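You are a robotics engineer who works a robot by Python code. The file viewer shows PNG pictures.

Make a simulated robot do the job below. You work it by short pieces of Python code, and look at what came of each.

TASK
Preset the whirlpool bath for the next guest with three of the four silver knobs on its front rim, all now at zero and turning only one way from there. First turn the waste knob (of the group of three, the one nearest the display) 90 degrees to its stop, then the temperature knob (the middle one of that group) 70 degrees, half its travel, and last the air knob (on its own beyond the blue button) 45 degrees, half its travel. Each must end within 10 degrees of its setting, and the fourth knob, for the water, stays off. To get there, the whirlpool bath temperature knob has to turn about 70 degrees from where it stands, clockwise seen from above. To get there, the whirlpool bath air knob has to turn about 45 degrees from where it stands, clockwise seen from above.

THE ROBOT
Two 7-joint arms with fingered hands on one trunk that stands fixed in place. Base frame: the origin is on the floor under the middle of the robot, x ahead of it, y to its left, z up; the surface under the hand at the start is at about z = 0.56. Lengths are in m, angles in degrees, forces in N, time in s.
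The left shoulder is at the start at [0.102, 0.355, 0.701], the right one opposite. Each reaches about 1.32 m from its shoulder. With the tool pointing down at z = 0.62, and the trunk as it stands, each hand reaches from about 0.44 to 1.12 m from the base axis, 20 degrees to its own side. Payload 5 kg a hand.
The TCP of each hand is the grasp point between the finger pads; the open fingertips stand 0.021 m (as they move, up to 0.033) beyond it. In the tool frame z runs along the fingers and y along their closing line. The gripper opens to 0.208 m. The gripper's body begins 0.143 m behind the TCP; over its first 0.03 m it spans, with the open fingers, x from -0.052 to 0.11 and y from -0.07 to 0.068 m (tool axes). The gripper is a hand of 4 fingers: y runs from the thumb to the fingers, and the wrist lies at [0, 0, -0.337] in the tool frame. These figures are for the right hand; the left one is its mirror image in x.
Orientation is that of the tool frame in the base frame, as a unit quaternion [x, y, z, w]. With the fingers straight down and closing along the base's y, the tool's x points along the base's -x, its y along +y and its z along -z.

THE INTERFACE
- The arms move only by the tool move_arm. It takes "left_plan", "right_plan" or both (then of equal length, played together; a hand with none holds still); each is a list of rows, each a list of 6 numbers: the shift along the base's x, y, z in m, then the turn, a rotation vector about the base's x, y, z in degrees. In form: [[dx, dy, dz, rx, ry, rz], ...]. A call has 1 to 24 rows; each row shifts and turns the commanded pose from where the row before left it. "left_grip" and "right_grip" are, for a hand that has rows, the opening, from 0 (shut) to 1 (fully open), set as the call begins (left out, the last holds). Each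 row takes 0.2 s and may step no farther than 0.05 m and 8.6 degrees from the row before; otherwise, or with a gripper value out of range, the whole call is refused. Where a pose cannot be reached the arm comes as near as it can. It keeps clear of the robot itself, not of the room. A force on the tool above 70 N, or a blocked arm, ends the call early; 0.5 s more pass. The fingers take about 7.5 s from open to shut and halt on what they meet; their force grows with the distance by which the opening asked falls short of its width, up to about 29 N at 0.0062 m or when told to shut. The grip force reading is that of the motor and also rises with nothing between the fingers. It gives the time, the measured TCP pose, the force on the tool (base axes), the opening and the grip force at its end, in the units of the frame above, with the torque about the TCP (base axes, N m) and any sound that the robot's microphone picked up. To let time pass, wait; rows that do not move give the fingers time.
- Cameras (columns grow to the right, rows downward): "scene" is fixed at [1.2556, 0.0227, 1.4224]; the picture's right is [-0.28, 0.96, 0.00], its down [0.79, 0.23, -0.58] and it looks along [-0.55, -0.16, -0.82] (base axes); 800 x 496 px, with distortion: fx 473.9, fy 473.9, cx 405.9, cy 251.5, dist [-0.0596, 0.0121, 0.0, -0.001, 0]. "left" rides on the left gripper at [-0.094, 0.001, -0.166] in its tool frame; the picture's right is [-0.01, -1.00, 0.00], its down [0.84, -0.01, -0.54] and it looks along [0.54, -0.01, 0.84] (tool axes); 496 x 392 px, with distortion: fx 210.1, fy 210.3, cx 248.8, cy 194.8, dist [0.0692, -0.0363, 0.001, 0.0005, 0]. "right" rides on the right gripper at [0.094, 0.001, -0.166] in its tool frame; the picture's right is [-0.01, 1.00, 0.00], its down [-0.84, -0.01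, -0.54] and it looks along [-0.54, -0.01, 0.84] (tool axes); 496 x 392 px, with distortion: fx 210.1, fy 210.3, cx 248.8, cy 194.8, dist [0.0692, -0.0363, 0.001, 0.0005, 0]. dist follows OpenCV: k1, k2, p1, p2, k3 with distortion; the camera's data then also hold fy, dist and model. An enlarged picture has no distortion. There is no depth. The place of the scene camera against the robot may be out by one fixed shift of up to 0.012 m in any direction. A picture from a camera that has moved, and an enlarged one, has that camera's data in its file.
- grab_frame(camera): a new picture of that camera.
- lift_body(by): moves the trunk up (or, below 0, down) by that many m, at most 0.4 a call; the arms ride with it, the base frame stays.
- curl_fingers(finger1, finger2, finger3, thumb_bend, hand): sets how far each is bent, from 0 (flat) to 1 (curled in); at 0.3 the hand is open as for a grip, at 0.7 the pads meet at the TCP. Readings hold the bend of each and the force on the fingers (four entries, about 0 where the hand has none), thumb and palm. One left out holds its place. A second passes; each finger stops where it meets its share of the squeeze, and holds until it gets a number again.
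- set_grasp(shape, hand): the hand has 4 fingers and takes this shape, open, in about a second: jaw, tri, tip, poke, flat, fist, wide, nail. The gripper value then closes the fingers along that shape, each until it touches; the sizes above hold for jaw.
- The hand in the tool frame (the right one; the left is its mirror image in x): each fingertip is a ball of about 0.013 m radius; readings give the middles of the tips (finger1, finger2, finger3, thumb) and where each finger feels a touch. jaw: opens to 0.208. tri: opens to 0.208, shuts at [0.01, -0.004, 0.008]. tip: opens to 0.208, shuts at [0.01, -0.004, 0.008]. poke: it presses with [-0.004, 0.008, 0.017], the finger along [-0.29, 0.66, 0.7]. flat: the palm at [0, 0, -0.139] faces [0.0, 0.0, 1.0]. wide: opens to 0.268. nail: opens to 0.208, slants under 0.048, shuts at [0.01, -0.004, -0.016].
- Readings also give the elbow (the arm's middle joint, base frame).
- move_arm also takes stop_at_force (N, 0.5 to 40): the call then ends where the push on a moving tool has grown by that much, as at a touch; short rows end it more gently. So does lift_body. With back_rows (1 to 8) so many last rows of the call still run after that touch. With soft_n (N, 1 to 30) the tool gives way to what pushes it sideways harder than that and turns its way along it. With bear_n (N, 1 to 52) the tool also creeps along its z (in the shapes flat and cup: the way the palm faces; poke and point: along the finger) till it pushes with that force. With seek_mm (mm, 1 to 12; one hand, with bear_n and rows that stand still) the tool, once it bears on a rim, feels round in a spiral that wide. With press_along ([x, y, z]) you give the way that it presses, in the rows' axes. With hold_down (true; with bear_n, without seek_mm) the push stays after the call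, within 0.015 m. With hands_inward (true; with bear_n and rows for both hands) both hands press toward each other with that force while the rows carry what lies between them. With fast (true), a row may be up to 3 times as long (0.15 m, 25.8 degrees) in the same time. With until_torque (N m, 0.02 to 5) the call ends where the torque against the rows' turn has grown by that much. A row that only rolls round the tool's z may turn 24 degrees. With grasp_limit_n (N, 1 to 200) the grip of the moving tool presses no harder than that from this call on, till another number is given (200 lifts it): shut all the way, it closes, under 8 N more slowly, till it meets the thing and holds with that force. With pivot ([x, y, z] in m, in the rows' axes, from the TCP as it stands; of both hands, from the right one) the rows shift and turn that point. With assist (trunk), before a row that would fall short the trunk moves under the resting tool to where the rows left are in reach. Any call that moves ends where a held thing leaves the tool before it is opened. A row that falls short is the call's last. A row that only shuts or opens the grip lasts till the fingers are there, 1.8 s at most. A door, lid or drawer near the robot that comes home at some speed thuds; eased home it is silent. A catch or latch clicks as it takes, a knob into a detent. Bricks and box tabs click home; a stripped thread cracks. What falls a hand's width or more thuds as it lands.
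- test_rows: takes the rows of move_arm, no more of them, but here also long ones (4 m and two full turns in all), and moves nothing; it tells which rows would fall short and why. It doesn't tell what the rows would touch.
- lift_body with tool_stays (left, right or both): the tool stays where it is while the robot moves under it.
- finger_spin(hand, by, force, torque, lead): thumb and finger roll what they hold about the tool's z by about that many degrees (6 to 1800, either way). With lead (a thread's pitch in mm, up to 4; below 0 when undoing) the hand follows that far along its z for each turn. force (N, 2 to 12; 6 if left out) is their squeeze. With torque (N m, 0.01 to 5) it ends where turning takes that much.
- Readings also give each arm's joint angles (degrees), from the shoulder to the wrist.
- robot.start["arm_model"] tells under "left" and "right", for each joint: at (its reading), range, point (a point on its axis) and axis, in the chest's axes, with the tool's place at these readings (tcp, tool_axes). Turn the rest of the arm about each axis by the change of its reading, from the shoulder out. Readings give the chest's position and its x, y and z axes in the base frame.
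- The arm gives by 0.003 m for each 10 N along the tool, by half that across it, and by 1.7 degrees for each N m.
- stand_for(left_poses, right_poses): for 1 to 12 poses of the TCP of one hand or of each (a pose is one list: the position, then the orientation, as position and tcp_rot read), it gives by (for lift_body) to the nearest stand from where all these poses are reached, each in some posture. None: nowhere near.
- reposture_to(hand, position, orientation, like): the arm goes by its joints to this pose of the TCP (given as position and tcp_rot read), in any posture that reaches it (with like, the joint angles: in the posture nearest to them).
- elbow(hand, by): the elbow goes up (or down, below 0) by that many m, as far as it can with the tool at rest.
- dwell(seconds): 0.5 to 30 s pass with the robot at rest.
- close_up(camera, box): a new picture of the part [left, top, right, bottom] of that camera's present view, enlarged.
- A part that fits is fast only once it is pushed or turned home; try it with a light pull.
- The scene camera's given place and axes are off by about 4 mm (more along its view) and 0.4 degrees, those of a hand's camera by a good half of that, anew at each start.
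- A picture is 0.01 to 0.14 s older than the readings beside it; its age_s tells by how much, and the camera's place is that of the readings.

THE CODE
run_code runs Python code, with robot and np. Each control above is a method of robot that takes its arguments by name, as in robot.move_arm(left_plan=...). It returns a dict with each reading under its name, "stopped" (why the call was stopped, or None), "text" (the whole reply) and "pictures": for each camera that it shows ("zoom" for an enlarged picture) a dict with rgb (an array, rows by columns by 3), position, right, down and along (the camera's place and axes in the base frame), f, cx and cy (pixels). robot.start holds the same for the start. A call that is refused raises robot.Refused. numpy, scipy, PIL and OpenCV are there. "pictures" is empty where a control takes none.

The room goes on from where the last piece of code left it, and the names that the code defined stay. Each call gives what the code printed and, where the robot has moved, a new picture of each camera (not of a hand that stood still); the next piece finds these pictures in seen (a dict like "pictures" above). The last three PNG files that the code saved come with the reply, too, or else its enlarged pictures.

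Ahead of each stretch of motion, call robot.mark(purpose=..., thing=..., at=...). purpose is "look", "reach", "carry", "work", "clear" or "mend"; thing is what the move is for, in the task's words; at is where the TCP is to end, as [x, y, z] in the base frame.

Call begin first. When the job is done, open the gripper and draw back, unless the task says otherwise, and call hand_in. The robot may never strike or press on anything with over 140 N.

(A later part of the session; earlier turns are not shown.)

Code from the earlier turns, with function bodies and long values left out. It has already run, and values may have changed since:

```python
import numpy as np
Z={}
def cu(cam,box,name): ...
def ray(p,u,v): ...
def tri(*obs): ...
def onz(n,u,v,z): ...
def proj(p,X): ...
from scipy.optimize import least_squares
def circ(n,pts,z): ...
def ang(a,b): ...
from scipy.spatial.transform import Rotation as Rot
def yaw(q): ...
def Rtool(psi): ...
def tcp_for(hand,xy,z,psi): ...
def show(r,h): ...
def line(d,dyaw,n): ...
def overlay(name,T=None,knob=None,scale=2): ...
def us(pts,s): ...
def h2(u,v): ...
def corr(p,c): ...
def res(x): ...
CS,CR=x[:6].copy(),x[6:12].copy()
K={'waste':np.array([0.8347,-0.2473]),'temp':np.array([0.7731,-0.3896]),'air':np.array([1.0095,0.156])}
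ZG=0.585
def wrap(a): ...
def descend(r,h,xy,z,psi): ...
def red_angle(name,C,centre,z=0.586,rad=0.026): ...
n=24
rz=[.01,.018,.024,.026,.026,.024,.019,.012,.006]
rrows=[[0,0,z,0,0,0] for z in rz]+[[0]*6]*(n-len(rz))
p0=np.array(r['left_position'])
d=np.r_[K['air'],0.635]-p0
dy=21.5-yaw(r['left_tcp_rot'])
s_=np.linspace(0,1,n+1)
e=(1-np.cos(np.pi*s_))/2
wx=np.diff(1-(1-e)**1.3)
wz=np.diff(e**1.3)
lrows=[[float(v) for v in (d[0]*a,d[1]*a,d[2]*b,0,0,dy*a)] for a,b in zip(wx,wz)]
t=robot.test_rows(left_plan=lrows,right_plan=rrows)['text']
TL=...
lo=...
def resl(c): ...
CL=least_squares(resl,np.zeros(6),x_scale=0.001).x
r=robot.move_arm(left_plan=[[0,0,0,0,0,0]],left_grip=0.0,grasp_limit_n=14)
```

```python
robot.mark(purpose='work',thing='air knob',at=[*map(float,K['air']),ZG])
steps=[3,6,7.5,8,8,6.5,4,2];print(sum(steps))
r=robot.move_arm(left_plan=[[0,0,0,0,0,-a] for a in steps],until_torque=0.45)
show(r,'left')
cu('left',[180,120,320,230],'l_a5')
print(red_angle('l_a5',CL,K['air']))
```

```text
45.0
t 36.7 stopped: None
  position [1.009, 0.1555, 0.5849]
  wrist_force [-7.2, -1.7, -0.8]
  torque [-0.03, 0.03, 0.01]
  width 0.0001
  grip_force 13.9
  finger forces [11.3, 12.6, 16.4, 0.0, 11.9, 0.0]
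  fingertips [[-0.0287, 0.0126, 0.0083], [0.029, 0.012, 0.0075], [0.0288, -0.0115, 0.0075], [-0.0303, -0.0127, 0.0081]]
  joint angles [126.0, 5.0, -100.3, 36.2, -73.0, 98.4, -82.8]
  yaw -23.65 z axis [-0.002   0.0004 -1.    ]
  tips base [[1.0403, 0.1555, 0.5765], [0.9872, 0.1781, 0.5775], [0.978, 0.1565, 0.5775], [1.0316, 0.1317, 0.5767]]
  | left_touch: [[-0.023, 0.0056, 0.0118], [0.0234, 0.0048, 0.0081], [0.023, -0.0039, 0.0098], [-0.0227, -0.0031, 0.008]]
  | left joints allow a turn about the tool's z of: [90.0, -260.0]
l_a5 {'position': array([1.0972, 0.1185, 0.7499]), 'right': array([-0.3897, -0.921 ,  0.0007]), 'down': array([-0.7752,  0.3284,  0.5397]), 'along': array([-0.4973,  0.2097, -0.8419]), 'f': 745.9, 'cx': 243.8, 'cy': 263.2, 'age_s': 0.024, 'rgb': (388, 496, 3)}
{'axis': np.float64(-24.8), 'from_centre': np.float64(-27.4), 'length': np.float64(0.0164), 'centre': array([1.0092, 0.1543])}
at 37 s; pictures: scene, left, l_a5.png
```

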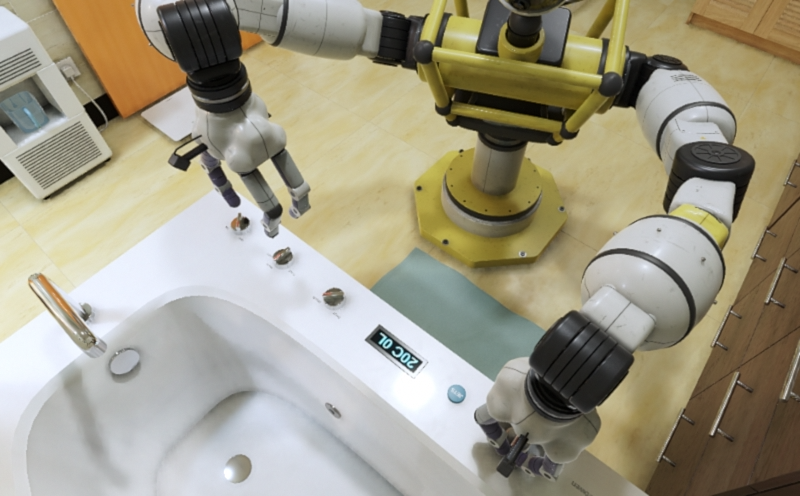

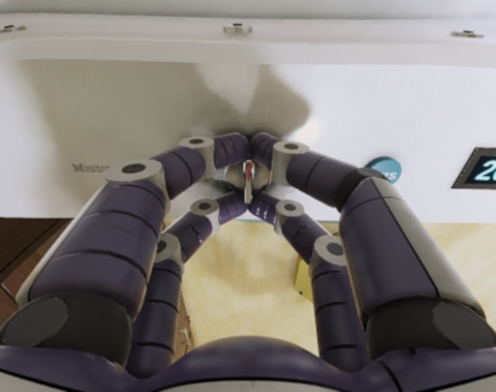

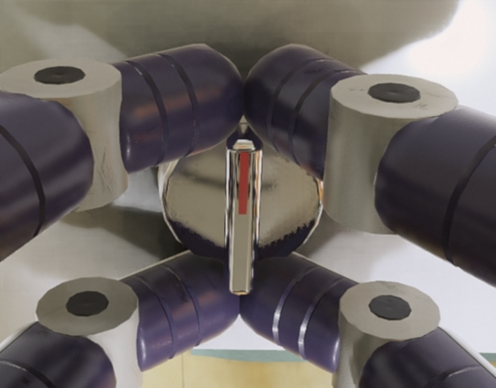

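```python
robot.mark(purpose='clear',thing='air knob',at=[0.879,0.155,0.75])
r=robot.move_arm(left_plan=[[0,0,0,0,0,0]],left_grip=0.034/0.208)
show(r,'left')
assert r['left_width']>0.024 and max(r['left_finger forces'])<1
rx=[0,0,0,-.01,-.022,-.03,-.032,-.024,-.012]
rows=[[a,0,z,0,0,0] for a,z in zip(rx,rz)]
t=robot.test_rows(left_plan=rows)['text'];print(t)
if t.startswith('every'):
    r=robot.move_arm(left_plan=rows,left_grip=0.4)
    show(r,'left')
    cu('scene',[294,272,374,322],'e_w');cu('scene',[243,232,323,282],'e_t');cu('scene',[200,198,280,248],'e_o')
    cu('scene',[476,415,556,465],'e_a');cu('scene',[210,190,370,330],'e_group')
    wc=onz('s_tempc',0,0,0.586)
    Z['r_waterc']=corr(Z['r_water'],CR);wc=onz('r_waterc',238,192,0.5855)[:2]
    print('waste',red_angle('s_waste',CS,K['waste'])['axis'],red_angle('e_w',CS,K['waste'])['axis'])
    print('temp',red_angle('s_temp',CS,K['temp'])['axis'],red_angle('e_t',CS,K['temp'])['axis'])
    print('air',red_angle('s_air2',CS,K['air'])['axis'],red_angle('e_a',CS,K['air'])['axis'])
    print('water',red_angle('r_water',CR,wc),red_angle('e_o',CS,wc))
```

```text
t 38.9 stopped: None
  position [1.009, 0.1553, 0.5849]
  wrist_force [1.2, 0.2, -0.5]
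  torque [-0.01, 0.01, 0.03]
  width 0.0355
  grip_force 0.1
  finger forces [0.0, 0.0, 0.0, 0.1, 0.0, 0.0]
  fingertips [[-0.0293, 0.0302, 0.0081], [0.0287, 0.03, 0.0086], [0.0287, -0.0302, 0.0079], [-0.0299, -0.0306, 0.0087]]
  joint angles [126.0, 5.0, -100.3, 36.2, -73.0, 98.4, -82.8]
  yaw -23.77 z axis [-0.002   0.0004 -1.    ]
  tips base [[1.048, 0.1711, 0.5767], [0.9948, 0.1943, 0.5763], [0.9705, 0.1392, 0.5771], [1.024, 0.1152, 0.5762]]
  | left joints allow a turn about the tool's z of: [90.0, -260.0]
every row is in reach
left fingertips at the last pose, as now bent (base frame): [[0.918, 0.172, 0.741], [0.865, 0.195, 0.741], [0.841, 0.14, 0.741], [0.895, 0.117, 0.741]]
t 41.2 stopped: None
  position [0.8805, 0.1573, 0.748]
  wrist_force [0.0, 0.7, 0.1]
  torque [-0.06, 0.0, -0.05]
  width 0.083
  grip_force 0.1
  finger forces [0.0, 0.1, 0.0, 0.0, 0.0, 0.0]
  fingertips [[-0.0286, 0.0539, 0.0074], [0.0295, 0.0538, 0.0076], [0.0294, -0.0548, 0.0081], [-0.0306, -0.0536, 0.0073]]
  joint angles [138.3, 15.3, -95.5, 59.0, -66.8, 106.1, -68.0]
  yaw -23.77 z axis [ 0.  0. -1.]
  tips base [[0.9284, 0.1951, 0.7406], [0.8752, 0.2184, 0.7404], [0.8315, 0.119, 0.7399], [0.8869, 0.0959, 0.7407]]
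  | left joints allow a turn about the tool's z of: [100.0, -260.0]
e_w {'position': array([1.2556, 0.0227, 1.4224]), 'right': array([-0.279 ,  0.9603,  0.    ]), 'down': array([ 0.7855,  0.2283, -0.5752]), 'along': array([-0.5524, -0.1605, -0.818 ]), 'f': 4707.5, 'cx': 1116.3, 'cy': -204.0, 'age_s': 0.102, 'rgb': (499, 800, 3)}
e_t {'position': array([1.2556, 0.0227, 1.4224]), 'right': array([-0.279 ,  0.9603,  0.    ]), 'down': array([ 0.7855,  0.2283, -0.5752]), 'along': array([-0.5524, -0.1605, -0.818 ]), 'f': 4685.0, 'cx': 1620.3, 'cy': 194.7, 'age_s': 0.102, 'rgb': (499, 800, 3)}
e_o {'position': array([1.2556, 0.0227, 1.4224]), 'right': array([-0.279 ,  0.9603,  0.    ]), 'down': array([ 0.7855,  0.2283, -0.5752]), 'along': array([-0.5524, -0.1605, -0.818 ]), 'f': 4640.7, 'cx': 2037.3, 'cy': 531.7, 'age_s': 0.102, 'rgb': (499, 800, 3)}
e_a {'position': array([1.2556, 0.0227, 1.4224]), 'right': array([-0.279 ,  0.9603,  0.    ]), 'down': array([ 0.7855,  0.2283, -0.5752]), 'along': array([-0.5524, -0.1605, -0.818 ]), 'f': 4499.8, 'cx': -662.9, 'cy': -1566.2, 'age_s': 0.102, 'rgb': (499, 800, 3)}
e_group {'position': array([1.2556, 0.0227, 1.4224]), 'right': array([-0.279 ,  0.9603,  0.    ]), 'down': array([ 0.7855,  0.2283, -0.5752]), 'along': array([-0.5524, -0.1605, -0.818 ]), 'f': 1672.1, 'cx': 812.4, 'cy': 219.0, 'age_s': 0.102, 'rgb': (499, 800, 3)}
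waste 21.7 -68.7
temp 46.4 -23.7
air 21.5 -24.7
water {'axis': np.float64(22.0), 'from_centre': np.float64(20.6), 'length': np.float64(0.017), 'centre': array([ 0.7156, -0.5228])} {'axis': np.float64(21.7), 'from_centre': np.float64(19.5), 'length': np.float64(0.0171), 'centre': array([ 0.7154, -0.5231])}
at 41 s; pictures: scene, left, e_o.png, e_a.png, e_group.png
```

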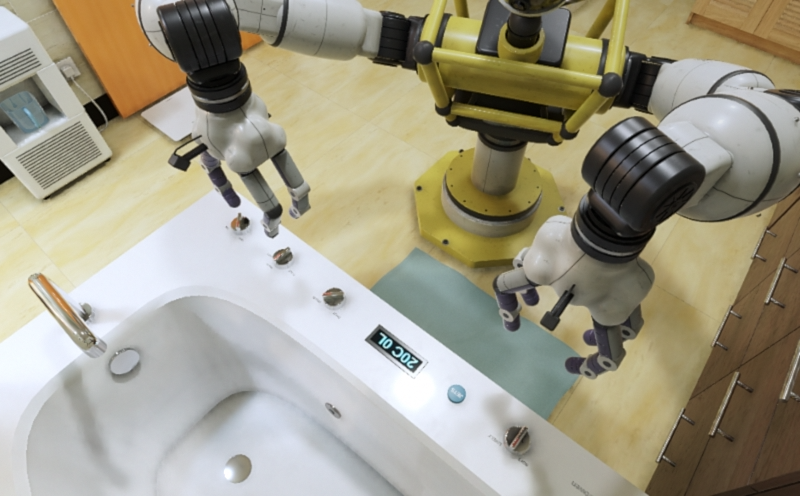

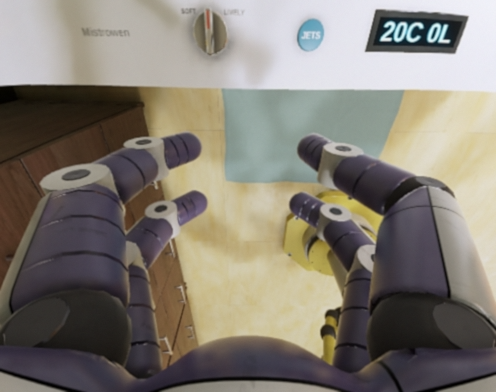

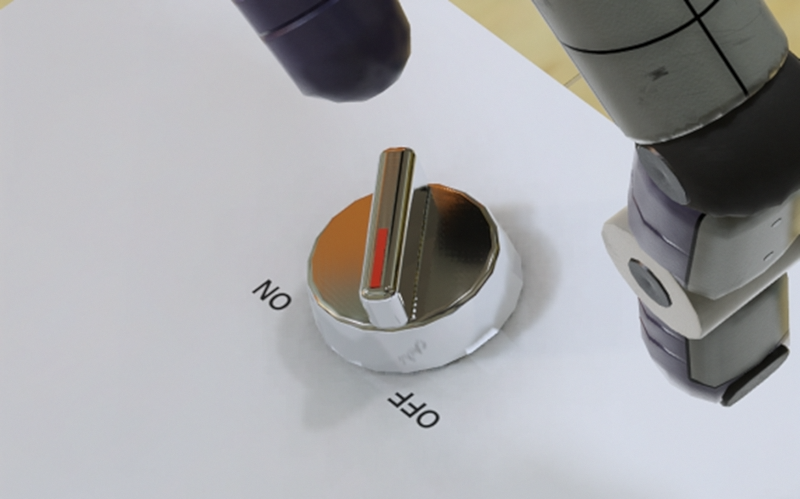

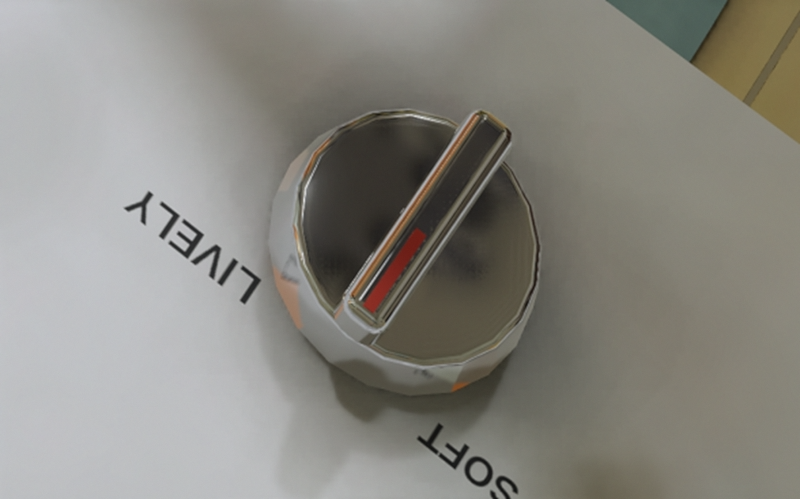

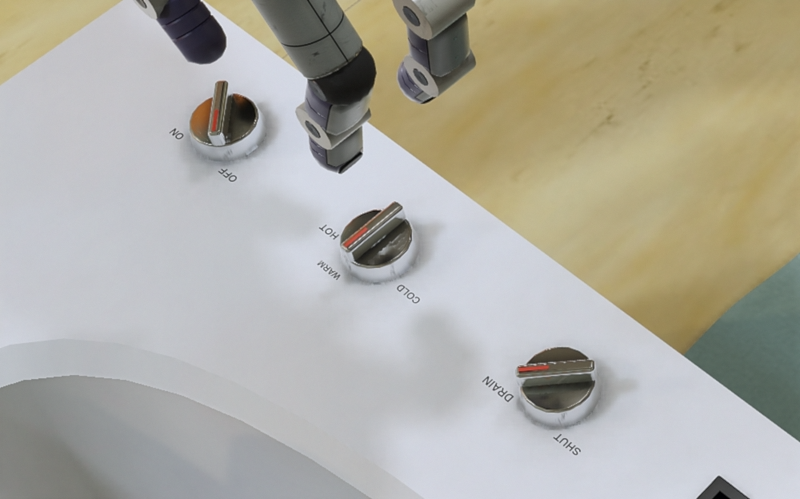

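Request:
hand_in()

```text
Handed in.
```

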